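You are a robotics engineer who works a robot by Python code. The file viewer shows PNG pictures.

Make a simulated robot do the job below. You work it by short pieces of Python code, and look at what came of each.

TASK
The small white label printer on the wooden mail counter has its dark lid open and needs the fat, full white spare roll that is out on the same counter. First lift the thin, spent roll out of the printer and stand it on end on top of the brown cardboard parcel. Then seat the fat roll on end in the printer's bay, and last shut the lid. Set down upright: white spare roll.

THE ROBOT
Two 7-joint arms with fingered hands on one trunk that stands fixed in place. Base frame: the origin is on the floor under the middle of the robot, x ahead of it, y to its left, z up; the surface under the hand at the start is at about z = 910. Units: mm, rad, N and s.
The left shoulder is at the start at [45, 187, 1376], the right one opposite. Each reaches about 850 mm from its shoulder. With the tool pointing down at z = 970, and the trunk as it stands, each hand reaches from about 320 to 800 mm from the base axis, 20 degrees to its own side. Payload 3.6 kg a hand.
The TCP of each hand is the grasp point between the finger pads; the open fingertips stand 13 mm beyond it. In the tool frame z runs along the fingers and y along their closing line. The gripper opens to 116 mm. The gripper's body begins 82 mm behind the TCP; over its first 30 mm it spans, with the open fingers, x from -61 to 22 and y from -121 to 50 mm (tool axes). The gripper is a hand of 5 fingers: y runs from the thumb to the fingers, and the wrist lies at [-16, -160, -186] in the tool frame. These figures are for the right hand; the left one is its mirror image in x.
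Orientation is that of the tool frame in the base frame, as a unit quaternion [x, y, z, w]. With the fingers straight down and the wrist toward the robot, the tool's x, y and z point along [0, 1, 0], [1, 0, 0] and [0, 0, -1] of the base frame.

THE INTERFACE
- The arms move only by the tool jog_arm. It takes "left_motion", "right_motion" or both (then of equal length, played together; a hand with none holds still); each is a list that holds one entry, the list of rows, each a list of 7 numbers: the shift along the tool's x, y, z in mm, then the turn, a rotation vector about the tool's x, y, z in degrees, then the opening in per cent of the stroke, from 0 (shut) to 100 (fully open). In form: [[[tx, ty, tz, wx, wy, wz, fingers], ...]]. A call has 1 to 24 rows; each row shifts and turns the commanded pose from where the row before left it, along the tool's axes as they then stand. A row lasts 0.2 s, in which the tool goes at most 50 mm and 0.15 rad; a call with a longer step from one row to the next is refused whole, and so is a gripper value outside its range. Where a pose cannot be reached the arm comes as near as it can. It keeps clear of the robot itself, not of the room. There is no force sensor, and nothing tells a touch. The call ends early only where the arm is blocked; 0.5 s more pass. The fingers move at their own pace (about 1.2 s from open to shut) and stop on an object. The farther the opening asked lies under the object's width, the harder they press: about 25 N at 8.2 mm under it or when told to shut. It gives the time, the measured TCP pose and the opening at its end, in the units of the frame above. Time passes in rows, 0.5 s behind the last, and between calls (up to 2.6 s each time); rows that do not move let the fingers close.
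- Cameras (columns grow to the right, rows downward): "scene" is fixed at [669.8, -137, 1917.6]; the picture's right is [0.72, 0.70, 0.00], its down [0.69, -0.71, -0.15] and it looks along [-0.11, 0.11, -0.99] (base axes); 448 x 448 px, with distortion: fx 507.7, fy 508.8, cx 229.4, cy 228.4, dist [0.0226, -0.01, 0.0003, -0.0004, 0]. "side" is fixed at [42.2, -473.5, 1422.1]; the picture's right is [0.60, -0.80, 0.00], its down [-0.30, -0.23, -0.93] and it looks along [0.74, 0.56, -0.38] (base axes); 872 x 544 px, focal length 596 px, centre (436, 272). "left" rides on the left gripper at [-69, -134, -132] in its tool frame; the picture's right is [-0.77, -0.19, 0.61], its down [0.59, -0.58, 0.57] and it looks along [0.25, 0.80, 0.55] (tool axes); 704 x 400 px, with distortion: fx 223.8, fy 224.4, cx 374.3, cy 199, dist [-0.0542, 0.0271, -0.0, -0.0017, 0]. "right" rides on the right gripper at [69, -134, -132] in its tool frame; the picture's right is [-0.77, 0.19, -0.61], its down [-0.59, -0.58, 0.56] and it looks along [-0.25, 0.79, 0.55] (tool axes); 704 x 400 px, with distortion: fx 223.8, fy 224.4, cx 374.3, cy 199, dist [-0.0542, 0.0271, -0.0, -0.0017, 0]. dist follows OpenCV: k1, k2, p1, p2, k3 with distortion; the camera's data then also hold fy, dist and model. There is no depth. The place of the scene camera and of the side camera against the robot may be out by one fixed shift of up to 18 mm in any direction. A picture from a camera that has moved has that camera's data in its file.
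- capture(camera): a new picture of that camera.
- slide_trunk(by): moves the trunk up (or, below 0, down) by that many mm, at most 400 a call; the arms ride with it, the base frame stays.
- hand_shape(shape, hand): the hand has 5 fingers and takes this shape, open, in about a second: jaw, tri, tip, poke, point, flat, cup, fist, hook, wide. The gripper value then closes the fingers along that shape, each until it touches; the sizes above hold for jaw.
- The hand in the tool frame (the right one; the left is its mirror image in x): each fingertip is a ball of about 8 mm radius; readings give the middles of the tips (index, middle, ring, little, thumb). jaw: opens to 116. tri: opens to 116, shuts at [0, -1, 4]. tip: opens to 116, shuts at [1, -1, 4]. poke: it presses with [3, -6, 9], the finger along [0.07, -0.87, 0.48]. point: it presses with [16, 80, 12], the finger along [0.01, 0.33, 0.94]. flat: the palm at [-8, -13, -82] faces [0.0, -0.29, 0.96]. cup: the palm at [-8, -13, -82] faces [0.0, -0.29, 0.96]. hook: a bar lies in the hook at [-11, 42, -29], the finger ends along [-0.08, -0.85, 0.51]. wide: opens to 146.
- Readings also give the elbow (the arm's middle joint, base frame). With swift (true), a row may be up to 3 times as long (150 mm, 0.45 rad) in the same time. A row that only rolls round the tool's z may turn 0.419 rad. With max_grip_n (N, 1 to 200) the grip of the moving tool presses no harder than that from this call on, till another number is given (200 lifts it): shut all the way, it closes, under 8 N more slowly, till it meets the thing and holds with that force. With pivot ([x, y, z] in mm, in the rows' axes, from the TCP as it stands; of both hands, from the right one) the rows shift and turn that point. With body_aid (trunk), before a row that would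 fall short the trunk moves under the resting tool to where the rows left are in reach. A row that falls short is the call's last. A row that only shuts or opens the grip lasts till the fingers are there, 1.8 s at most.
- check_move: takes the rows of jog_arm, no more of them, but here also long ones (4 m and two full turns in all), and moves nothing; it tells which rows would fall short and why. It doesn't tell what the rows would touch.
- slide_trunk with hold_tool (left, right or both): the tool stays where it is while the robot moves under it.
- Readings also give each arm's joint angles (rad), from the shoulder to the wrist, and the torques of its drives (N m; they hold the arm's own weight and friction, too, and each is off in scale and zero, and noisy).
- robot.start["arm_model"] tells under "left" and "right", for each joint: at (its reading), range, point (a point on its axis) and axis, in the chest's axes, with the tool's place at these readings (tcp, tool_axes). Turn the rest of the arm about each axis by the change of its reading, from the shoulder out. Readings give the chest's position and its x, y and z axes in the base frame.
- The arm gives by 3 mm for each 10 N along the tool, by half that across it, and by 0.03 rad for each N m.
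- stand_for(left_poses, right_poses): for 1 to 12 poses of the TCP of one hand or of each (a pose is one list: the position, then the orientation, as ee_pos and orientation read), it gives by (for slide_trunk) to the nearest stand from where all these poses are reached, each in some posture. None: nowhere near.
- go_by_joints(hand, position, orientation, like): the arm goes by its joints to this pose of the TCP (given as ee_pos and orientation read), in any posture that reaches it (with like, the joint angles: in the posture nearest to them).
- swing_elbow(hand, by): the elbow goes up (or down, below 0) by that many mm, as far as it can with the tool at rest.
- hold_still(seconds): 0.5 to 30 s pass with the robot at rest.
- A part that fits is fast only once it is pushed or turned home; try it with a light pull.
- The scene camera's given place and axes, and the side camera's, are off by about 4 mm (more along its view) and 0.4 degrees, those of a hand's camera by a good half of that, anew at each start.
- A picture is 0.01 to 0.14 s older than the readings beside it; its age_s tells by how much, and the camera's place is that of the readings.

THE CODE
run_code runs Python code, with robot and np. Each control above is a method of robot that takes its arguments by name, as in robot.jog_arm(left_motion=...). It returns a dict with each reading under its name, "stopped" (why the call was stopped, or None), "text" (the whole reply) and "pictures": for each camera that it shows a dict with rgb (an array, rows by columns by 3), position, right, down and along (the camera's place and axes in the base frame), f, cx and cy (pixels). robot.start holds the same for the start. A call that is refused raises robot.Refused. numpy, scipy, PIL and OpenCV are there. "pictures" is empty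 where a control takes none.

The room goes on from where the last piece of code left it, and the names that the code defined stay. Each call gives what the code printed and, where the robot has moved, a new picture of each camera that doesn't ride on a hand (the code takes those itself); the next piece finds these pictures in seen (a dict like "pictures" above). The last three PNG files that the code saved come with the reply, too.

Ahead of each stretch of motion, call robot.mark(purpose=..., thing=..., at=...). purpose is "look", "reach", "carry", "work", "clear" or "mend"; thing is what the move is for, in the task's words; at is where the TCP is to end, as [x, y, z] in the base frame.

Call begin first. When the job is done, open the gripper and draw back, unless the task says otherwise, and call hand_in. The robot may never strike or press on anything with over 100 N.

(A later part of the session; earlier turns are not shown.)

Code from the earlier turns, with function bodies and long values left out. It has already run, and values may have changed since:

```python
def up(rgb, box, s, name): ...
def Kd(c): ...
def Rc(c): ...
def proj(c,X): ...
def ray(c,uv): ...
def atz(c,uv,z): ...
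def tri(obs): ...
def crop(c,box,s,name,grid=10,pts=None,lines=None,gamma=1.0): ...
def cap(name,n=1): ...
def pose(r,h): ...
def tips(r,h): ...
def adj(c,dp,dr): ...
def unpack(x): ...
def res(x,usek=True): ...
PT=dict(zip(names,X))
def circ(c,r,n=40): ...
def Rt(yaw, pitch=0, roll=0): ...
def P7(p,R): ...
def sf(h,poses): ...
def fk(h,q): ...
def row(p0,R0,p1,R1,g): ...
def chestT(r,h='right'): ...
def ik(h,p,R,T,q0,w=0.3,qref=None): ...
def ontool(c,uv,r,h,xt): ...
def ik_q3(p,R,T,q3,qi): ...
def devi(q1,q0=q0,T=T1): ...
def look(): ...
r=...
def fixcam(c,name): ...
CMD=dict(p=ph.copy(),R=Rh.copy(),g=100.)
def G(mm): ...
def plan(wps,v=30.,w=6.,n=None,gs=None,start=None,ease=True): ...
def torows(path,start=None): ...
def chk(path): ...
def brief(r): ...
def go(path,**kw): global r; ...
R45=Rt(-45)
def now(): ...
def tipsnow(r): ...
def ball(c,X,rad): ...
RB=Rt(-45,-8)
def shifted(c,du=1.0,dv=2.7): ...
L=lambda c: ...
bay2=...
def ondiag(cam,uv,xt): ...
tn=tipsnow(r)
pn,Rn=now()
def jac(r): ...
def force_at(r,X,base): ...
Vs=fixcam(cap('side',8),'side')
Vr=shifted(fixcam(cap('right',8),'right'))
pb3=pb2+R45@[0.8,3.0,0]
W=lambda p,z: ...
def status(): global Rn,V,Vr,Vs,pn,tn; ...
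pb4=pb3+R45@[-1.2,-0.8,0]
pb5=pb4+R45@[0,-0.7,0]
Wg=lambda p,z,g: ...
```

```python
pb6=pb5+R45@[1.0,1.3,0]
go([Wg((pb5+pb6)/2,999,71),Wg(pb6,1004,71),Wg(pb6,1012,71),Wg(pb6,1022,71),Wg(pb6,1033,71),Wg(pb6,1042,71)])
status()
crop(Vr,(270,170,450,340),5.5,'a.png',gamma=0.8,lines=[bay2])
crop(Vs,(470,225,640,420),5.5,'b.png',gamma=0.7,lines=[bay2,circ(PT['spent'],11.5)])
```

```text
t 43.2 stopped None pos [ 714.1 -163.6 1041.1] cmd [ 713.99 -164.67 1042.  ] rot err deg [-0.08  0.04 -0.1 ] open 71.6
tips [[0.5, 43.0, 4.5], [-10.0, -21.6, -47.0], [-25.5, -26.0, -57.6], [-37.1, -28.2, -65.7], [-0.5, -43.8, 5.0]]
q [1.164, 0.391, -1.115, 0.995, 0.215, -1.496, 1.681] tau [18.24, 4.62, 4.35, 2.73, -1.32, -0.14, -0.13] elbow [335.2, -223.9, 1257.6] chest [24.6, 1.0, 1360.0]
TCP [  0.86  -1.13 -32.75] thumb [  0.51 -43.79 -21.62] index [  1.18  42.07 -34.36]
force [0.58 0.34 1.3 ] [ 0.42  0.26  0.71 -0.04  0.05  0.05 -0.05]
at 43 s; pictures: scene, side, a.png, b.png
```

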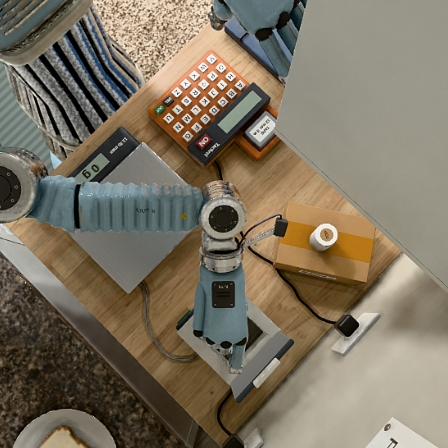

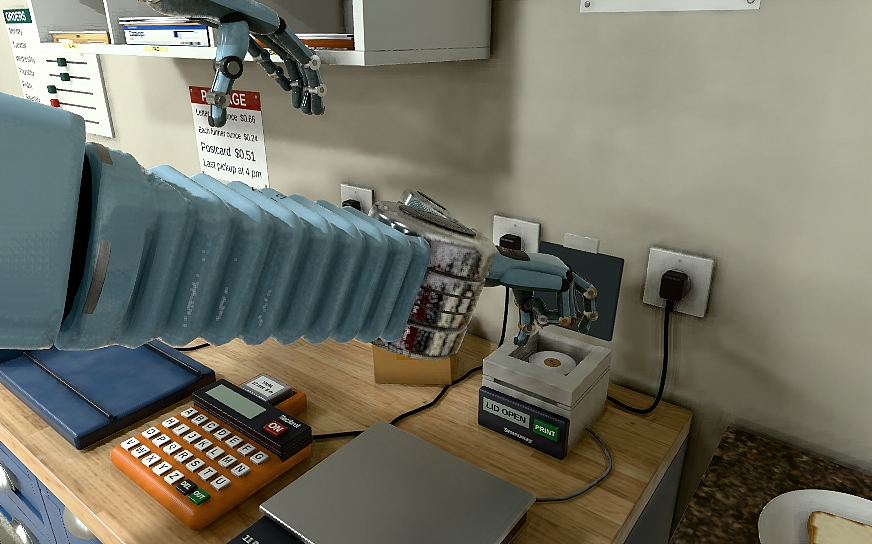

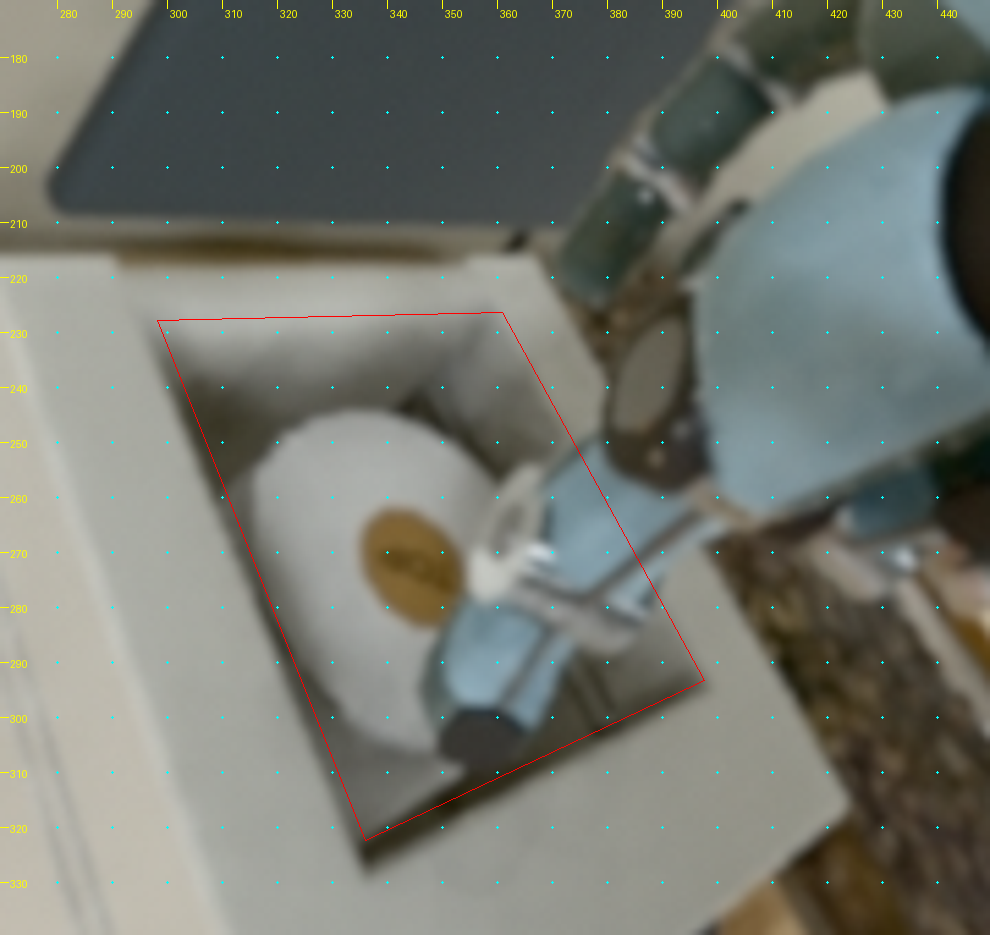

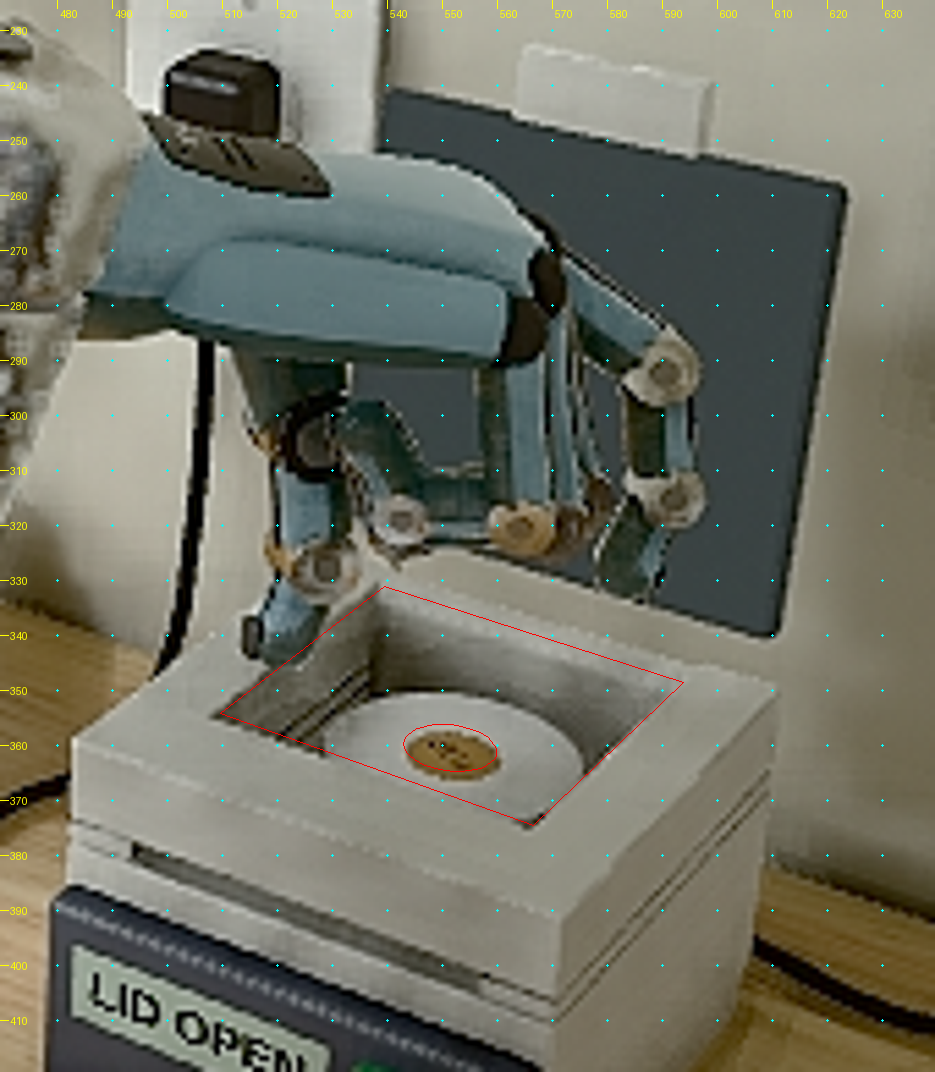

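```python
RL=Rt(0,-8)
H=np.array([770.5,-165,1015.])
itool=np.array([0.2,57.5,4.5])
def Ipos(th,rho=134,off=12.4):
    t=np.radians(th); return H+rho*np.array([-np.cos(t),0,np.sin(t)])+off*np.array([np.sin(t),0,np.cos(t)])
def TC(I,R=RL): return I-R@itool
ph1=TC(Ipos(94.7,134,19)); print(ph1)
robot.mark(purpose='reach',thing='dark lid of the label printer',at=ph1.round().tolist())
path=plan([((698,-165,1095),Rt(-27,-8)),((692,-165,1158),Rt(-6,-8)),((712,-165,1181),RL),((ph1[0]-3,-165,1176),RL),(ph1,RL)],v=20,w=6,gs=lambda i,n:G(71) if i<3 else G(100))
for p,R,g in path: print(p.round(), (p+R@itool).round(), round(g))
arc=[(TC(Ipos(th)),RL,G(100)) for th in np.linspace(90,0,7)]
if chk(path) and chk([path[5],path[-4],path[-1]]+arc):
    go(path)
    V=look(); tn=tipsnow(r); pn,Rn=now(); print(pn,tn[0]); Vr=shifted(V['right'])
    tab=np.array([[786,-141,1158],[786,-190,1158],[775.5,-190,1158],[775.5,-141,1158],[786,-141,1158]])
    crop(Vr,(290,130,450,300),6,'a.png',gamma=0.8,lines=[tab,ball(Vr,tn[0],8)])
    crop(V['scene'],(205,320,315,430),8,'b.png',gamma=0.8,lines=[tab,ball(V['scene'],tn[0],8)])
    crop(V['side'],(490,170,650,350),5.5,'c.png',gamma=0.8,lines=[tab,ball(V['side'],tn[0],8)])
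```

```text
[ 742.85 -165.2  1143.45]
[ 711. -165. 1048.] [ 754. -204. 1052.] 61
[ 708. -165. 1057.] [ 753. -202. 1061.] 61
[ 705. -165. 1067.] [ 751. -199. 1071.] 61
[ 701. -165. 1080.] [ 750. -195. 1083.] 86
[ 698. -165. 1093.] [ 749. -191. 1097.] 86
[ 696. -165. 1109.] [ 749. -187. 1112.] 86
[ 694. -165. 1125.] [ 749. -181. 1129.] 86
[ 693. -165. 1142.] [ 749. -176. 1145.] 86
[ 692. -165. 1157.] [ 749. -171. 1161.] 86
[ 700. -165. 1174.] [ 758. -167. 1177.] 86
[ 714. -165. 1181.] [ 772. -165. 1184.] 86
[ 733. -165. 1179.] [ 790. -165. 1182.] 86
[ 740. -165. 1174.] [ 798. -165. 1178.] 86
[ 742. -165. 1165.] [ 800. -165. 1169.] 86
[ 743. -165. 1154.] [ 800. -165. 1157.] 86
[ 743. -165. 1143.] [ 800. -165. 1147.] 86
16 rows, max step 18.5 5.7 every row is in reach
10 rows, max step 79.4 22.7 every row is in reach
t 47.2 stopped None pos [ 741.3 -167.5 1143.1] cmd [ 742.85 -165.2  1143.45] rot err deg [ 0.08 -0.03  0.09] open 99.6
tips [[0.2, 57.8, 3.7], [-9.1, -21.2, -42.2], [-25.5, -27.1, -51.1], [-36.9, -28.8, -61.2], [0.4, -58.8, 3.1]]
q [1.155, 0.846, -1.037, 1.384, 0.592, -0.899, 1.005] tau [17.92, 6.51, 7.27, 2.05, -0.87, 0.84, -0.09] elbow [303.8, -352.2, 1314.4] chest [23.0, 0.3, 1361.2]
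[ 743.3  -166.75 1141.56] [ 801.05 -166.52 1145.98]
at 47 s; pictures: scene, side, a.png, b.png, c.png
```

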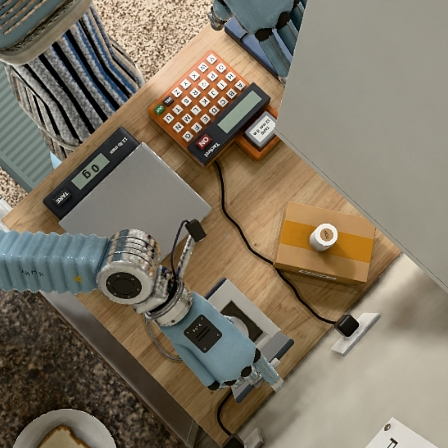

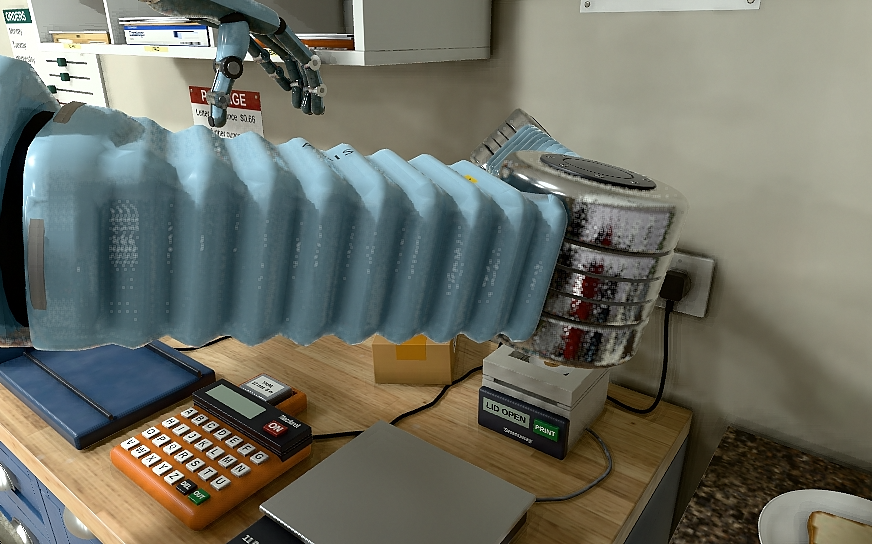

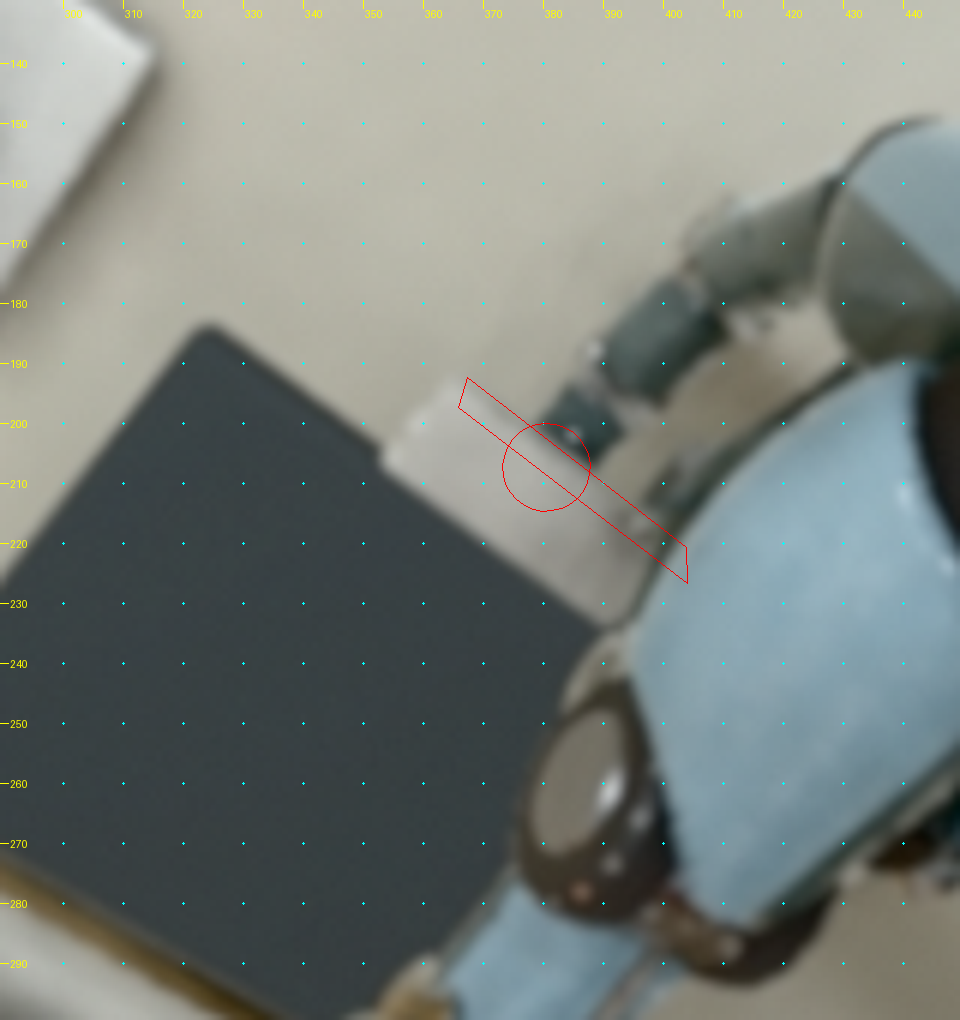

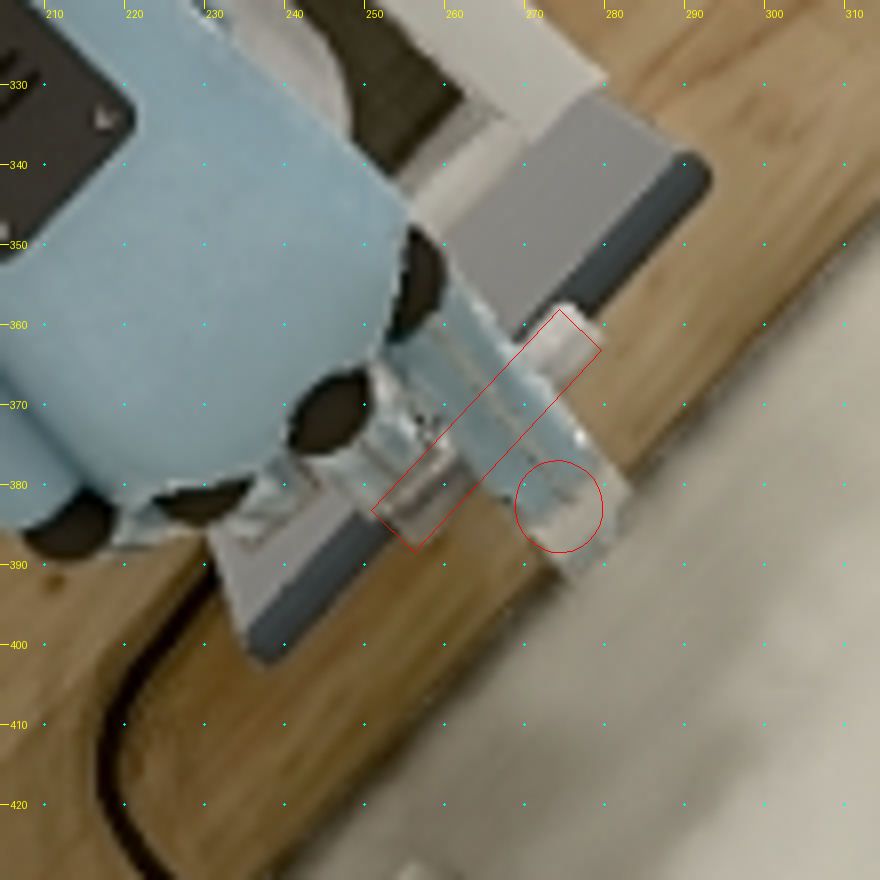

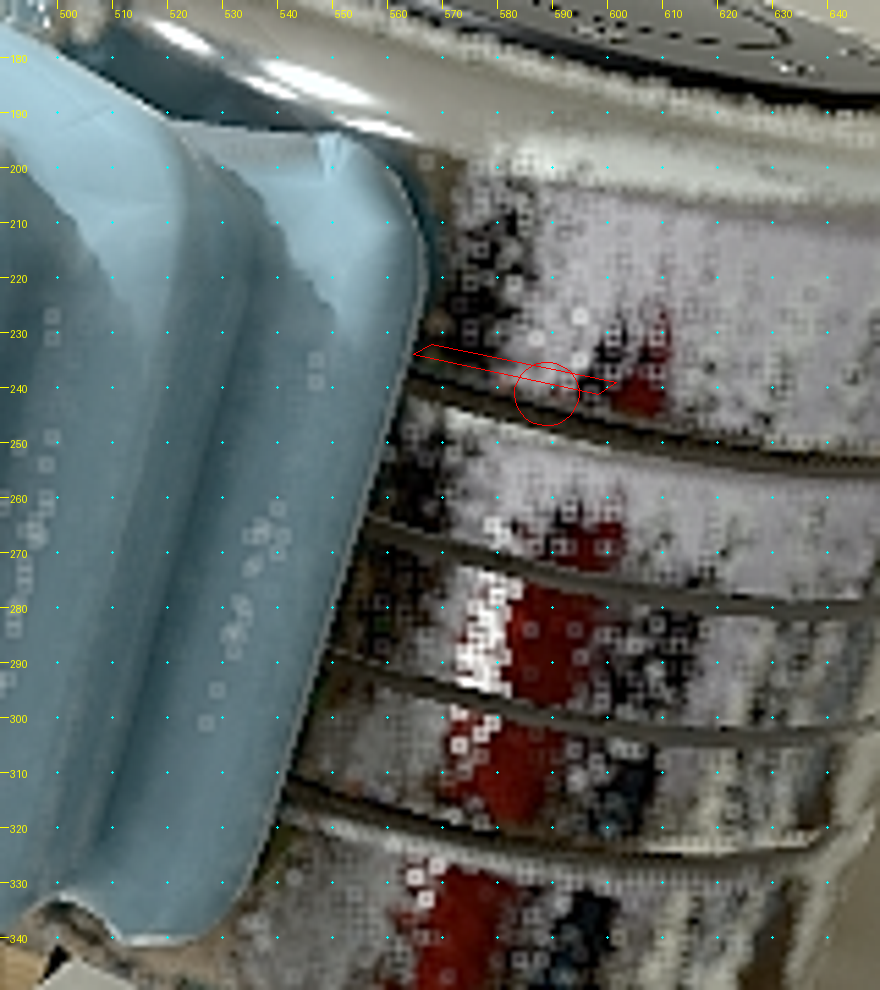

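```python
robot.mark(purpose='work',thing='dark lid of the label printer',at=TC(Ipos(0,130)).round().tolist())
path=[(TC(Ipos(th,133,off)),RL,G(100)) for th,off in [(94.7,15),(93.5,12.4),(90,12.4),(85,12.4),(79,12.4),(72,12.4),(65,12.4),(59,12.4),(55,12.4)]]
go(path)
def lidlines(th):
    t=np.radians(th); d=np.array([-np.cos(t),0,np.sin(t)]); m=np.array([np.sin(t),0,np.cos(t)]); y=np.array([0,60.5,0])
    return [np.array([H+a*d+o*m+s*y for a,s in[(7,1),(127,1),(127,-1),(7,-1),(7,1)]]) for o in(2.5,-5.4)]
V=look(); tn=tipsnow(r); pn,Rn=now(); print(pn,tn[0]); Vr=shifted(V['right'])
crop(Vr,(250,130,450,330),5,'a.png',gamma=0.8,lines=lidlines(55)+[ball(Vr,tn[0],8)])
crop(V['scene'],(165,265,315,415),6,'b.png',gamma=0.8,lines=lidlines(55))
```

```text
t 49.4 stopped None pos [ 646.3 -166.4 1128.9] cmd [ 646.81 -165.2  1127.51] rot err deg [ 0.16 -0.11  0.09] open 99.4
tips [[0.2, 57.8, 3.7], [-9.1, -21.2, -42.2], [-25.5, -27.1, -51.1], [-36.9, -28.8, -61.2], [0.4, -58.8, 3.1]]
q [0.997, 1.018, -1.007, 1.848, 0.449, -1.086, 1.222] tau [14.84, 6.02, 7.63, 2.01, -1.0, 0.52, -0.14] elbow [258.8, -402.6, 1303.1] chest [22.9, 0.1, 1360.7]
[ 646.62 -163.2  1129.56] [ 704.36 -162.97 1134.08]
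at 49 s; pictures: scene, side, a.png, b.png
```

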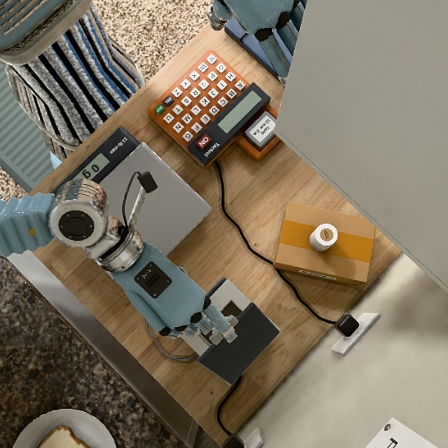

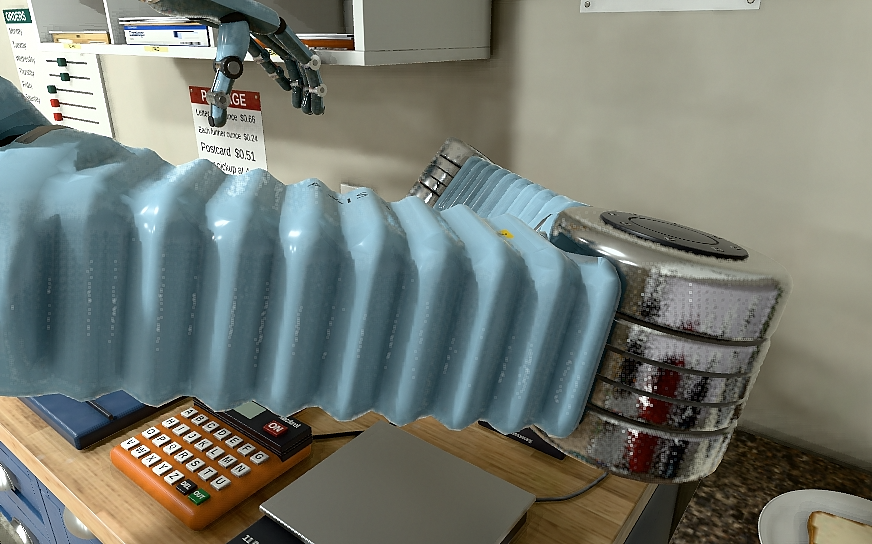

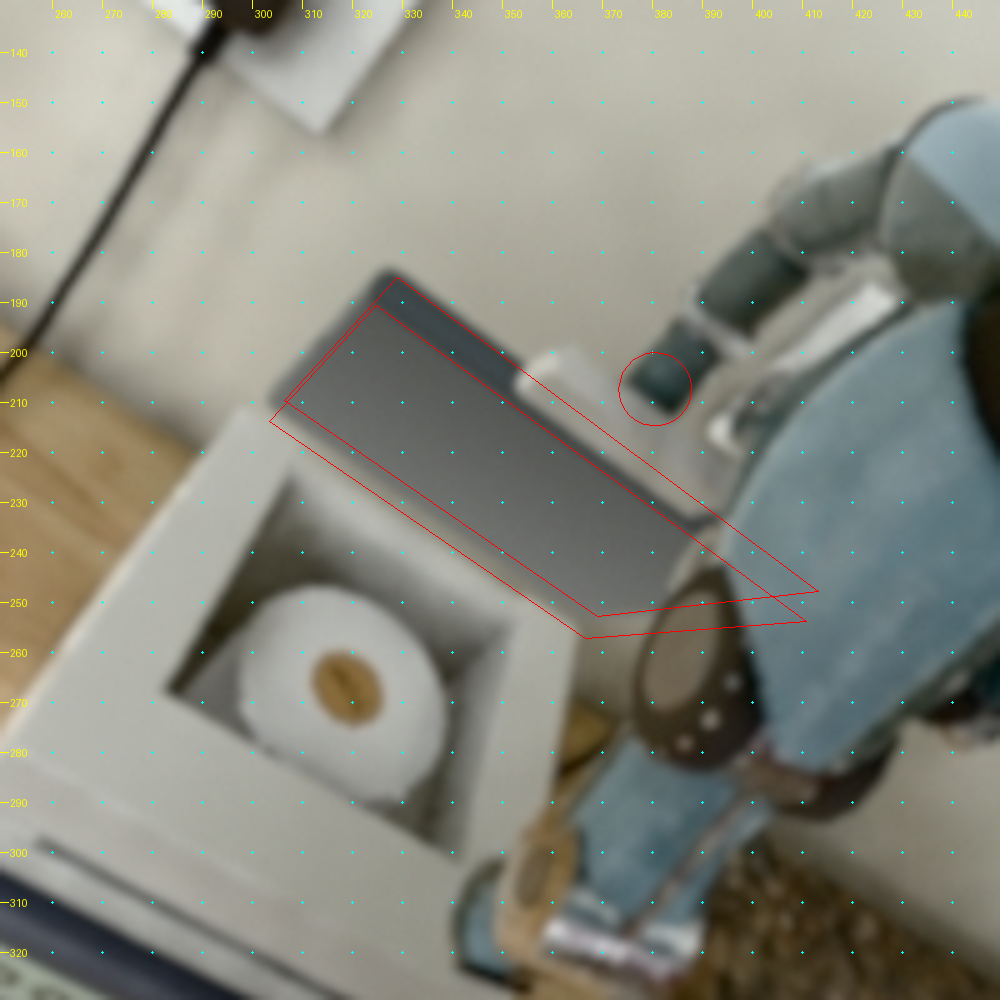

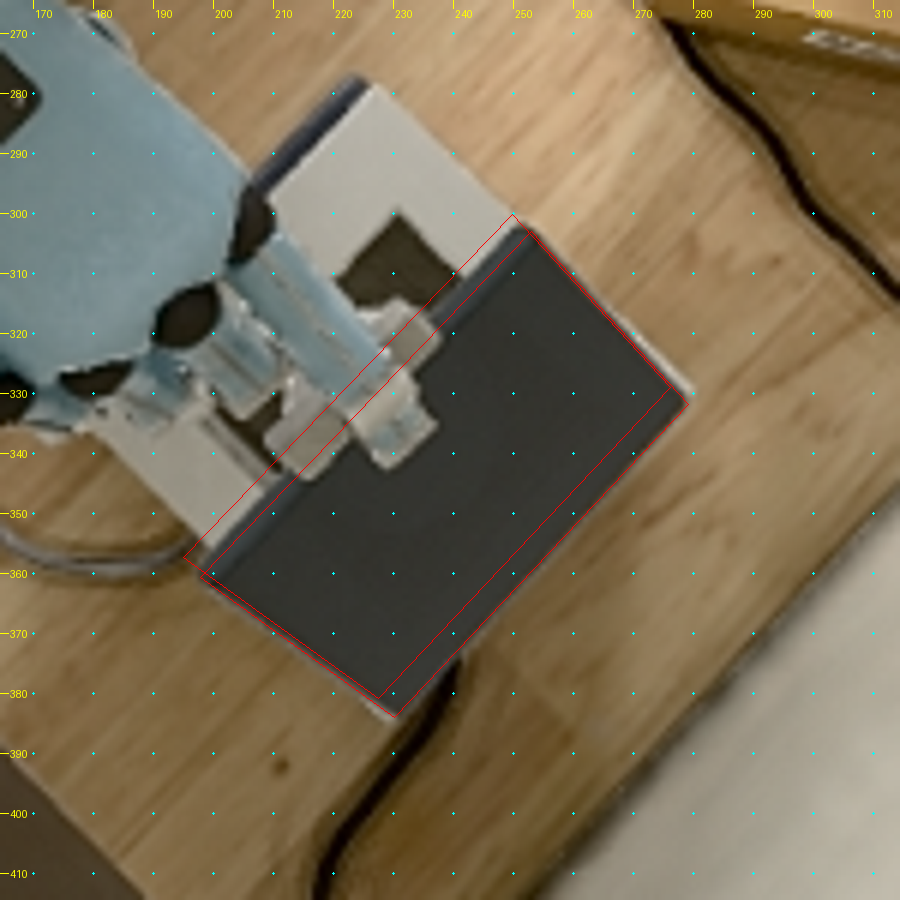

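```python
ths=[51,45,38,31,24,17.5,12,7.5,4.5,2.2,1.0]
path=[(TC(Ipos(th,133-3*(55-th)/55,12.4)),RL,G(100)) for th in ths]
if chk(path):
    go(path)
    V=look(); tn=tipsnow(r); pn,Rn=now(); print(pn,tn[0]); Vr=shifted(V['right'])
    crop(Vr,(280,110,480,310),5,'a.png',gamma=0.8,lines=lidlines(0)+[ball(Vr,tn[0],8)])
    crop(V['scene'],(165,265,315,415),6,'b.png',gamma=0.8,lines=lidlines(0))
    crop(V['left'],(480,110,630,250),7,'c.png',gamma=0.8,lines=lidlines(0))
```

```text
11 rows, max step 16.2 0.0 every row is in reach
t 51.8 stopped None pos [ 584.  -166.4 1025.3] cmd [ 583.11 -165.2  1026.12] rot err deg [ 0.08 -0.03  0.09] open 98.6
tips [[0.2, 57.8, 3.7], [-9.1, -21.2, -42.2], [-25.5, -27.1, -51.1], [-36.9, -28.8, -61.2], [0.4, -58.8, 3.1]]
q [0.747, 1.002, -1.061, 1.96, 0.134, -1.07, 1.393] tau [11.62, 5.9, 6.74, 3.34, -1.11, 0.37, -0.06] elbow [217.8, -413.2, 1242.3] chest [22.5, -0.3, 1357.6]
[ 583.74 -165.61 1025.95] [ 641.49 -165.41 1030.35]
at 52 s; pictures: scene, side, a.png, b.png, c.png
```

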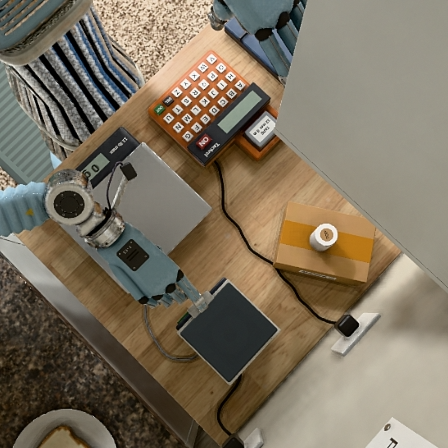

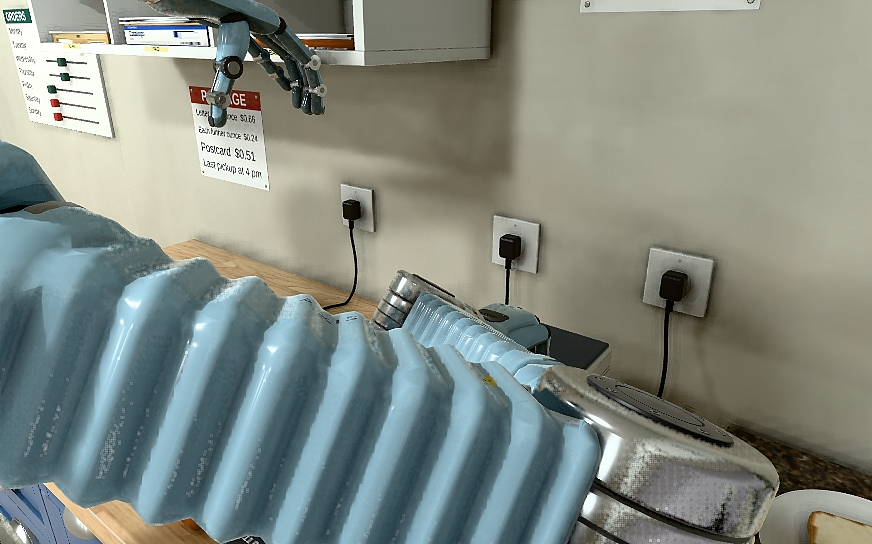

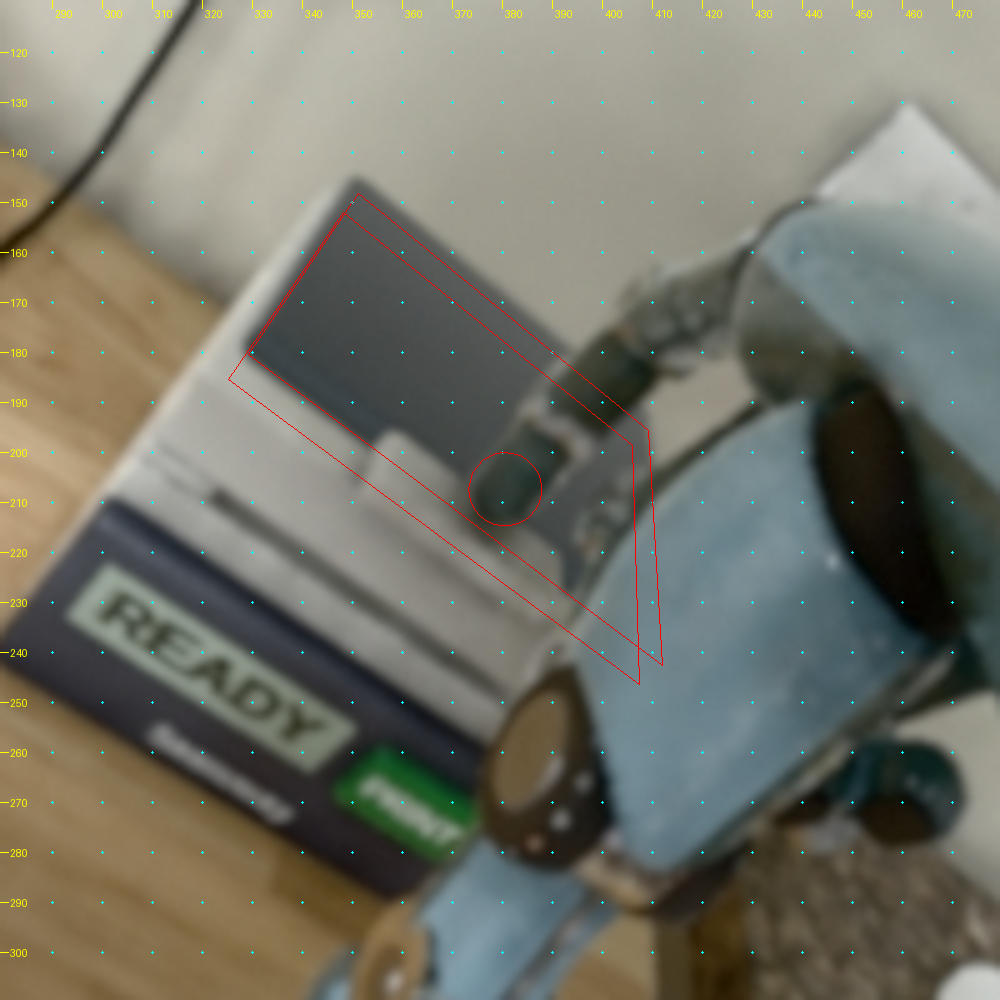

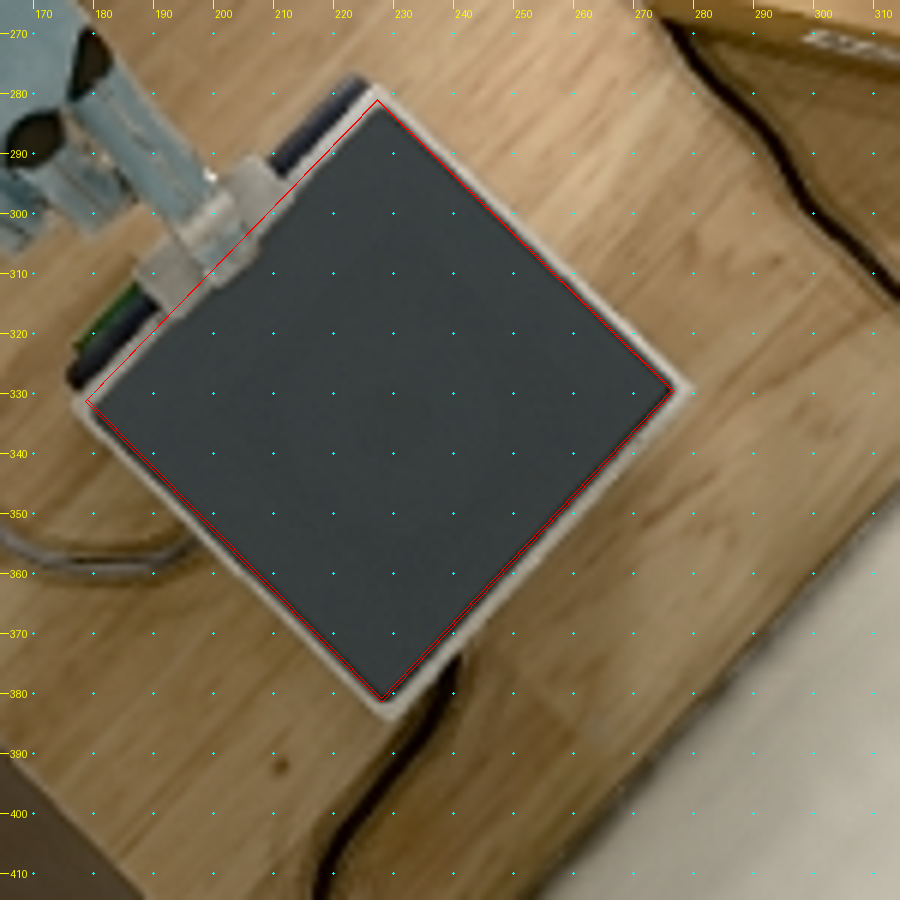

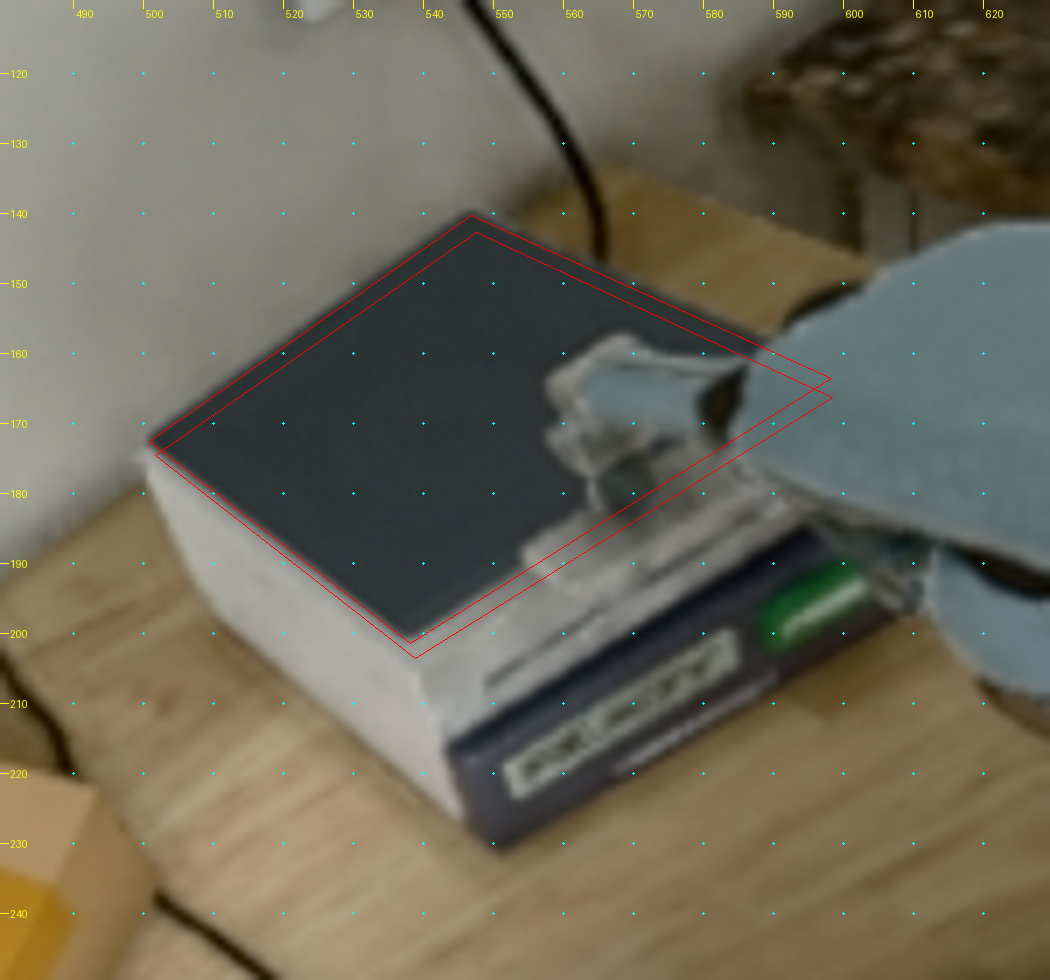

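```python
tau0=np.array(r['right_joint torques']); pl=CMD['p'].copy()
go([(pl+[0.3,0,-2],RL,G(100)),(pl+[0.5,0,-4],RL,G(100)),(pl+[0.6,0,-5],RL,G(100))])
V=look(); tn=tipsnow(r); pn,Rn=now(); print(pn,tn[0]); Vr=shifted(V['right'])
print(force_at(r,tn[0]-[0,0,8],tau0))
crop(Vr,(280,110,480,310),5,'a.png',gamma=0.8,lines=lidlines(0)+[ball(Vr,tn[0],8)])
crop(V['left'],(480,110,630,250),7,'c.png',gamma=0.8,lines=lidlines(0))
```

```text
t 52.5 stopped None pos [ 584.2 -166.  1025.1] cmd [ 583.71 -165.2  1021.12] rot err deg [ 0.16 -0.6   0.01] open 100.3
tips [[-0.2, 58.0, 5.4], [-9.1, -21.2, -42.2], [-25.5, -27.1, -51.1], [-36.9, -28.8, -61.2], [0.4, -58.8, 3.1]]
q [0.738, 0.997, -1.059, 1.958, 0.115, -1.065, 1.398] tau [9.97, 4.93, 5.18, 2.5, -0.53, 0.26, -0.09] elbow [219.6, -417.8, 1238.7] chest [22.6, -1.1, 1358.9]
[ 585.   -165.62 1026.14] [ 643.15 -165.72 1029.59]
(array([-1.9 , -0.42,  4.25]), array([ 0.07, -0.45, -0.07,  0.03, -0.04, -0.04,  0.01]))
at 53 s; pictures: scene, side, a.png, c.png
```

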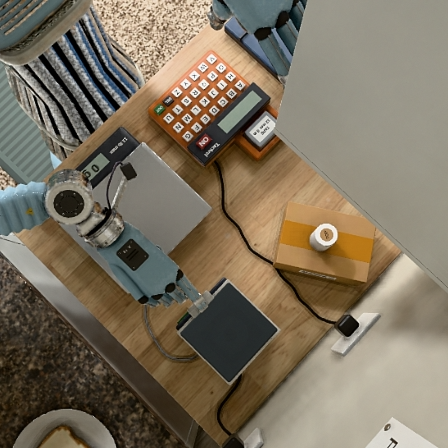

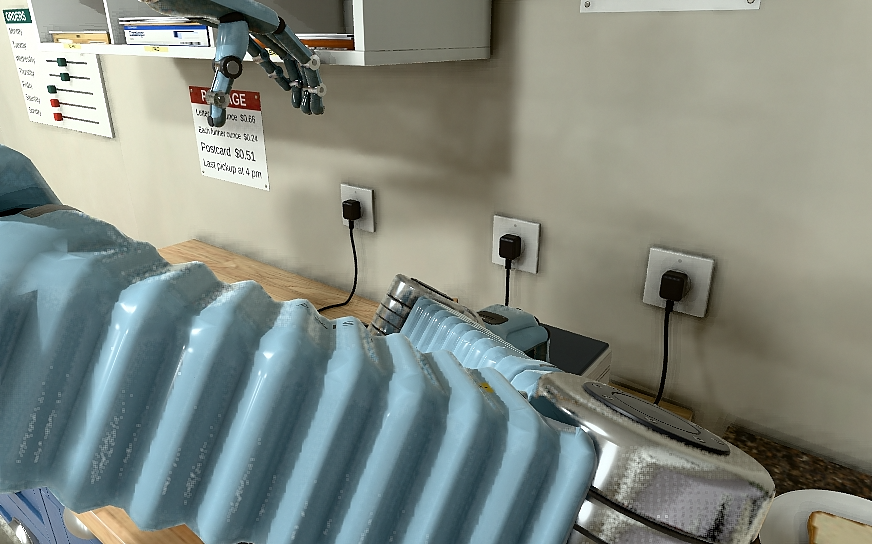

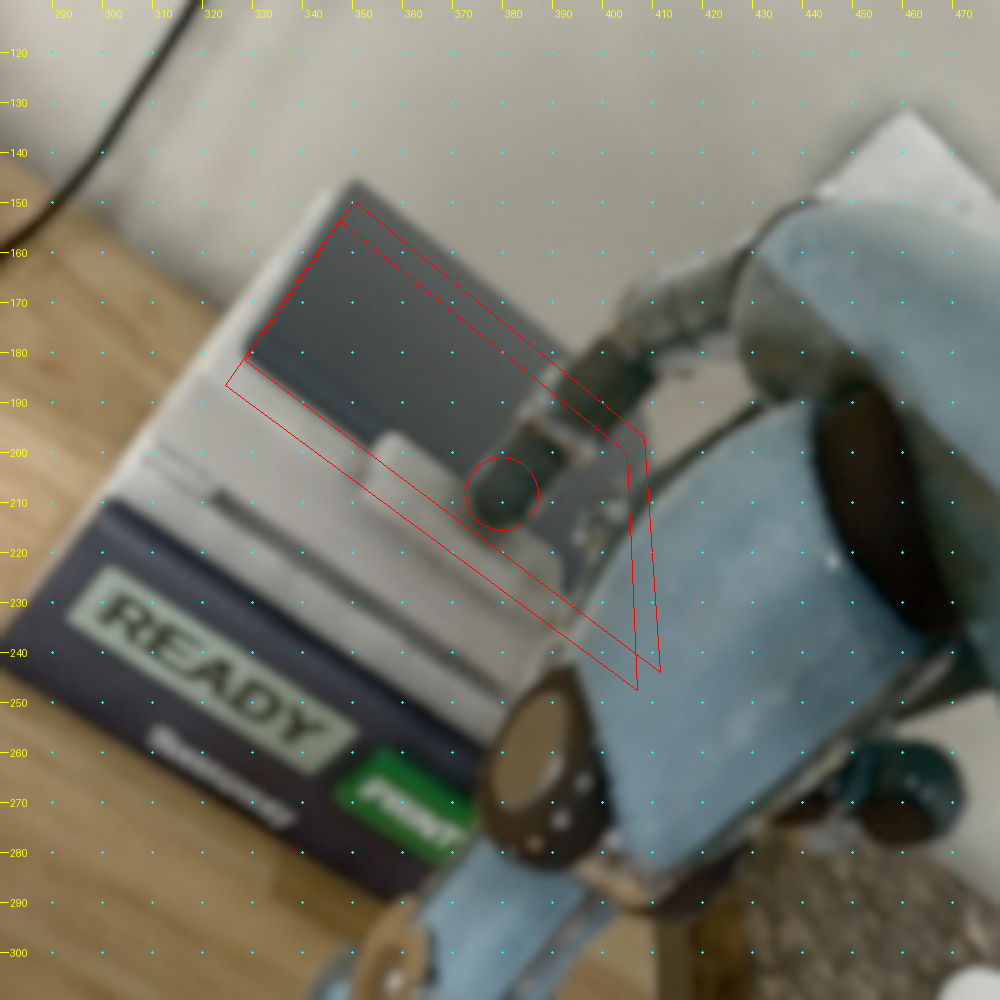

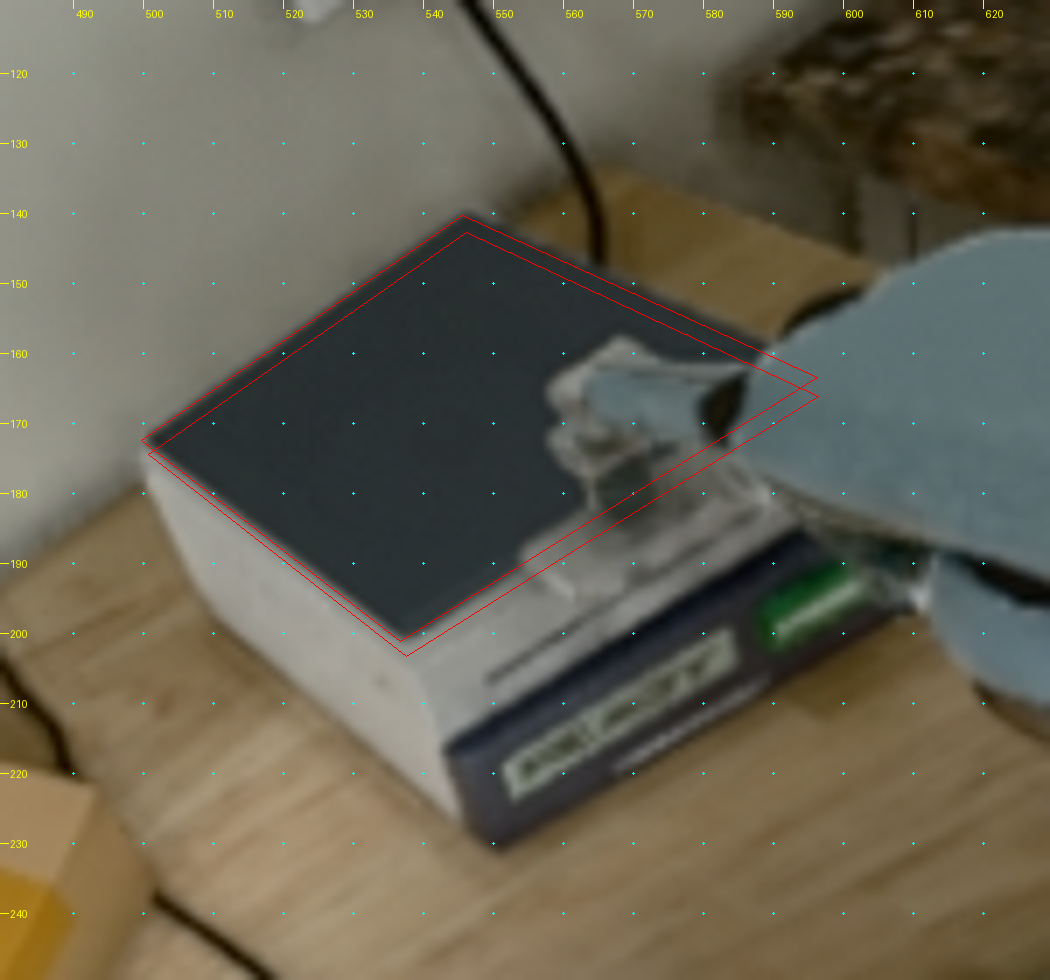

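```python
pe=np.array([530,-195,1150.])
robot.mark(purpose='clear',thing='dark lid of the label printer',at=pe.tolist())
path=plan([(CMD['p']+[-2,0,35],RL),(pe,RL)],v=28,gs=lambda i,n:G(100) if i<2 else 100)
if chk(path):
    go(path)
    V=look()
    crop(V['right'],(130,70,450,400),3.3,'a.png',grid=0)
    crop(V['left'],(400,110,640,300),4.5,'b.png',grid=0)
    crop(V['scene'],(0,0,448,448),2.4,'c.png',grid=0)
```

```text
8 rows, max step 23.7 0.0 every row is in reach
t 54.6 stopped None pos [ 528.  -195.8 1150.7] cmd [ 530. -195. 1150.] rot err deg [ 0.08 -0.03  0.09] open 115.4
tips [[0.8, 66.2, 5.5], [-9.1, -21.2, -42.2], [-25.5, -27.1, -51.1], [-37.5, -29.1, -59.5], [-0.7, -66.4, 3.4]]
q [0.846, 1.328, -0.925, 2.332, 0.45, -1.208, 1.381] tau [11.04, 7.07, 6.97, 1.67, -1.19, 0.3, -0.13] elbow [189.6, -465.1, 1333.5] chest [23.0, -0.5, 1358.3]
at 55 s; pictures: scene, side, a.png, b.png, c.png
```

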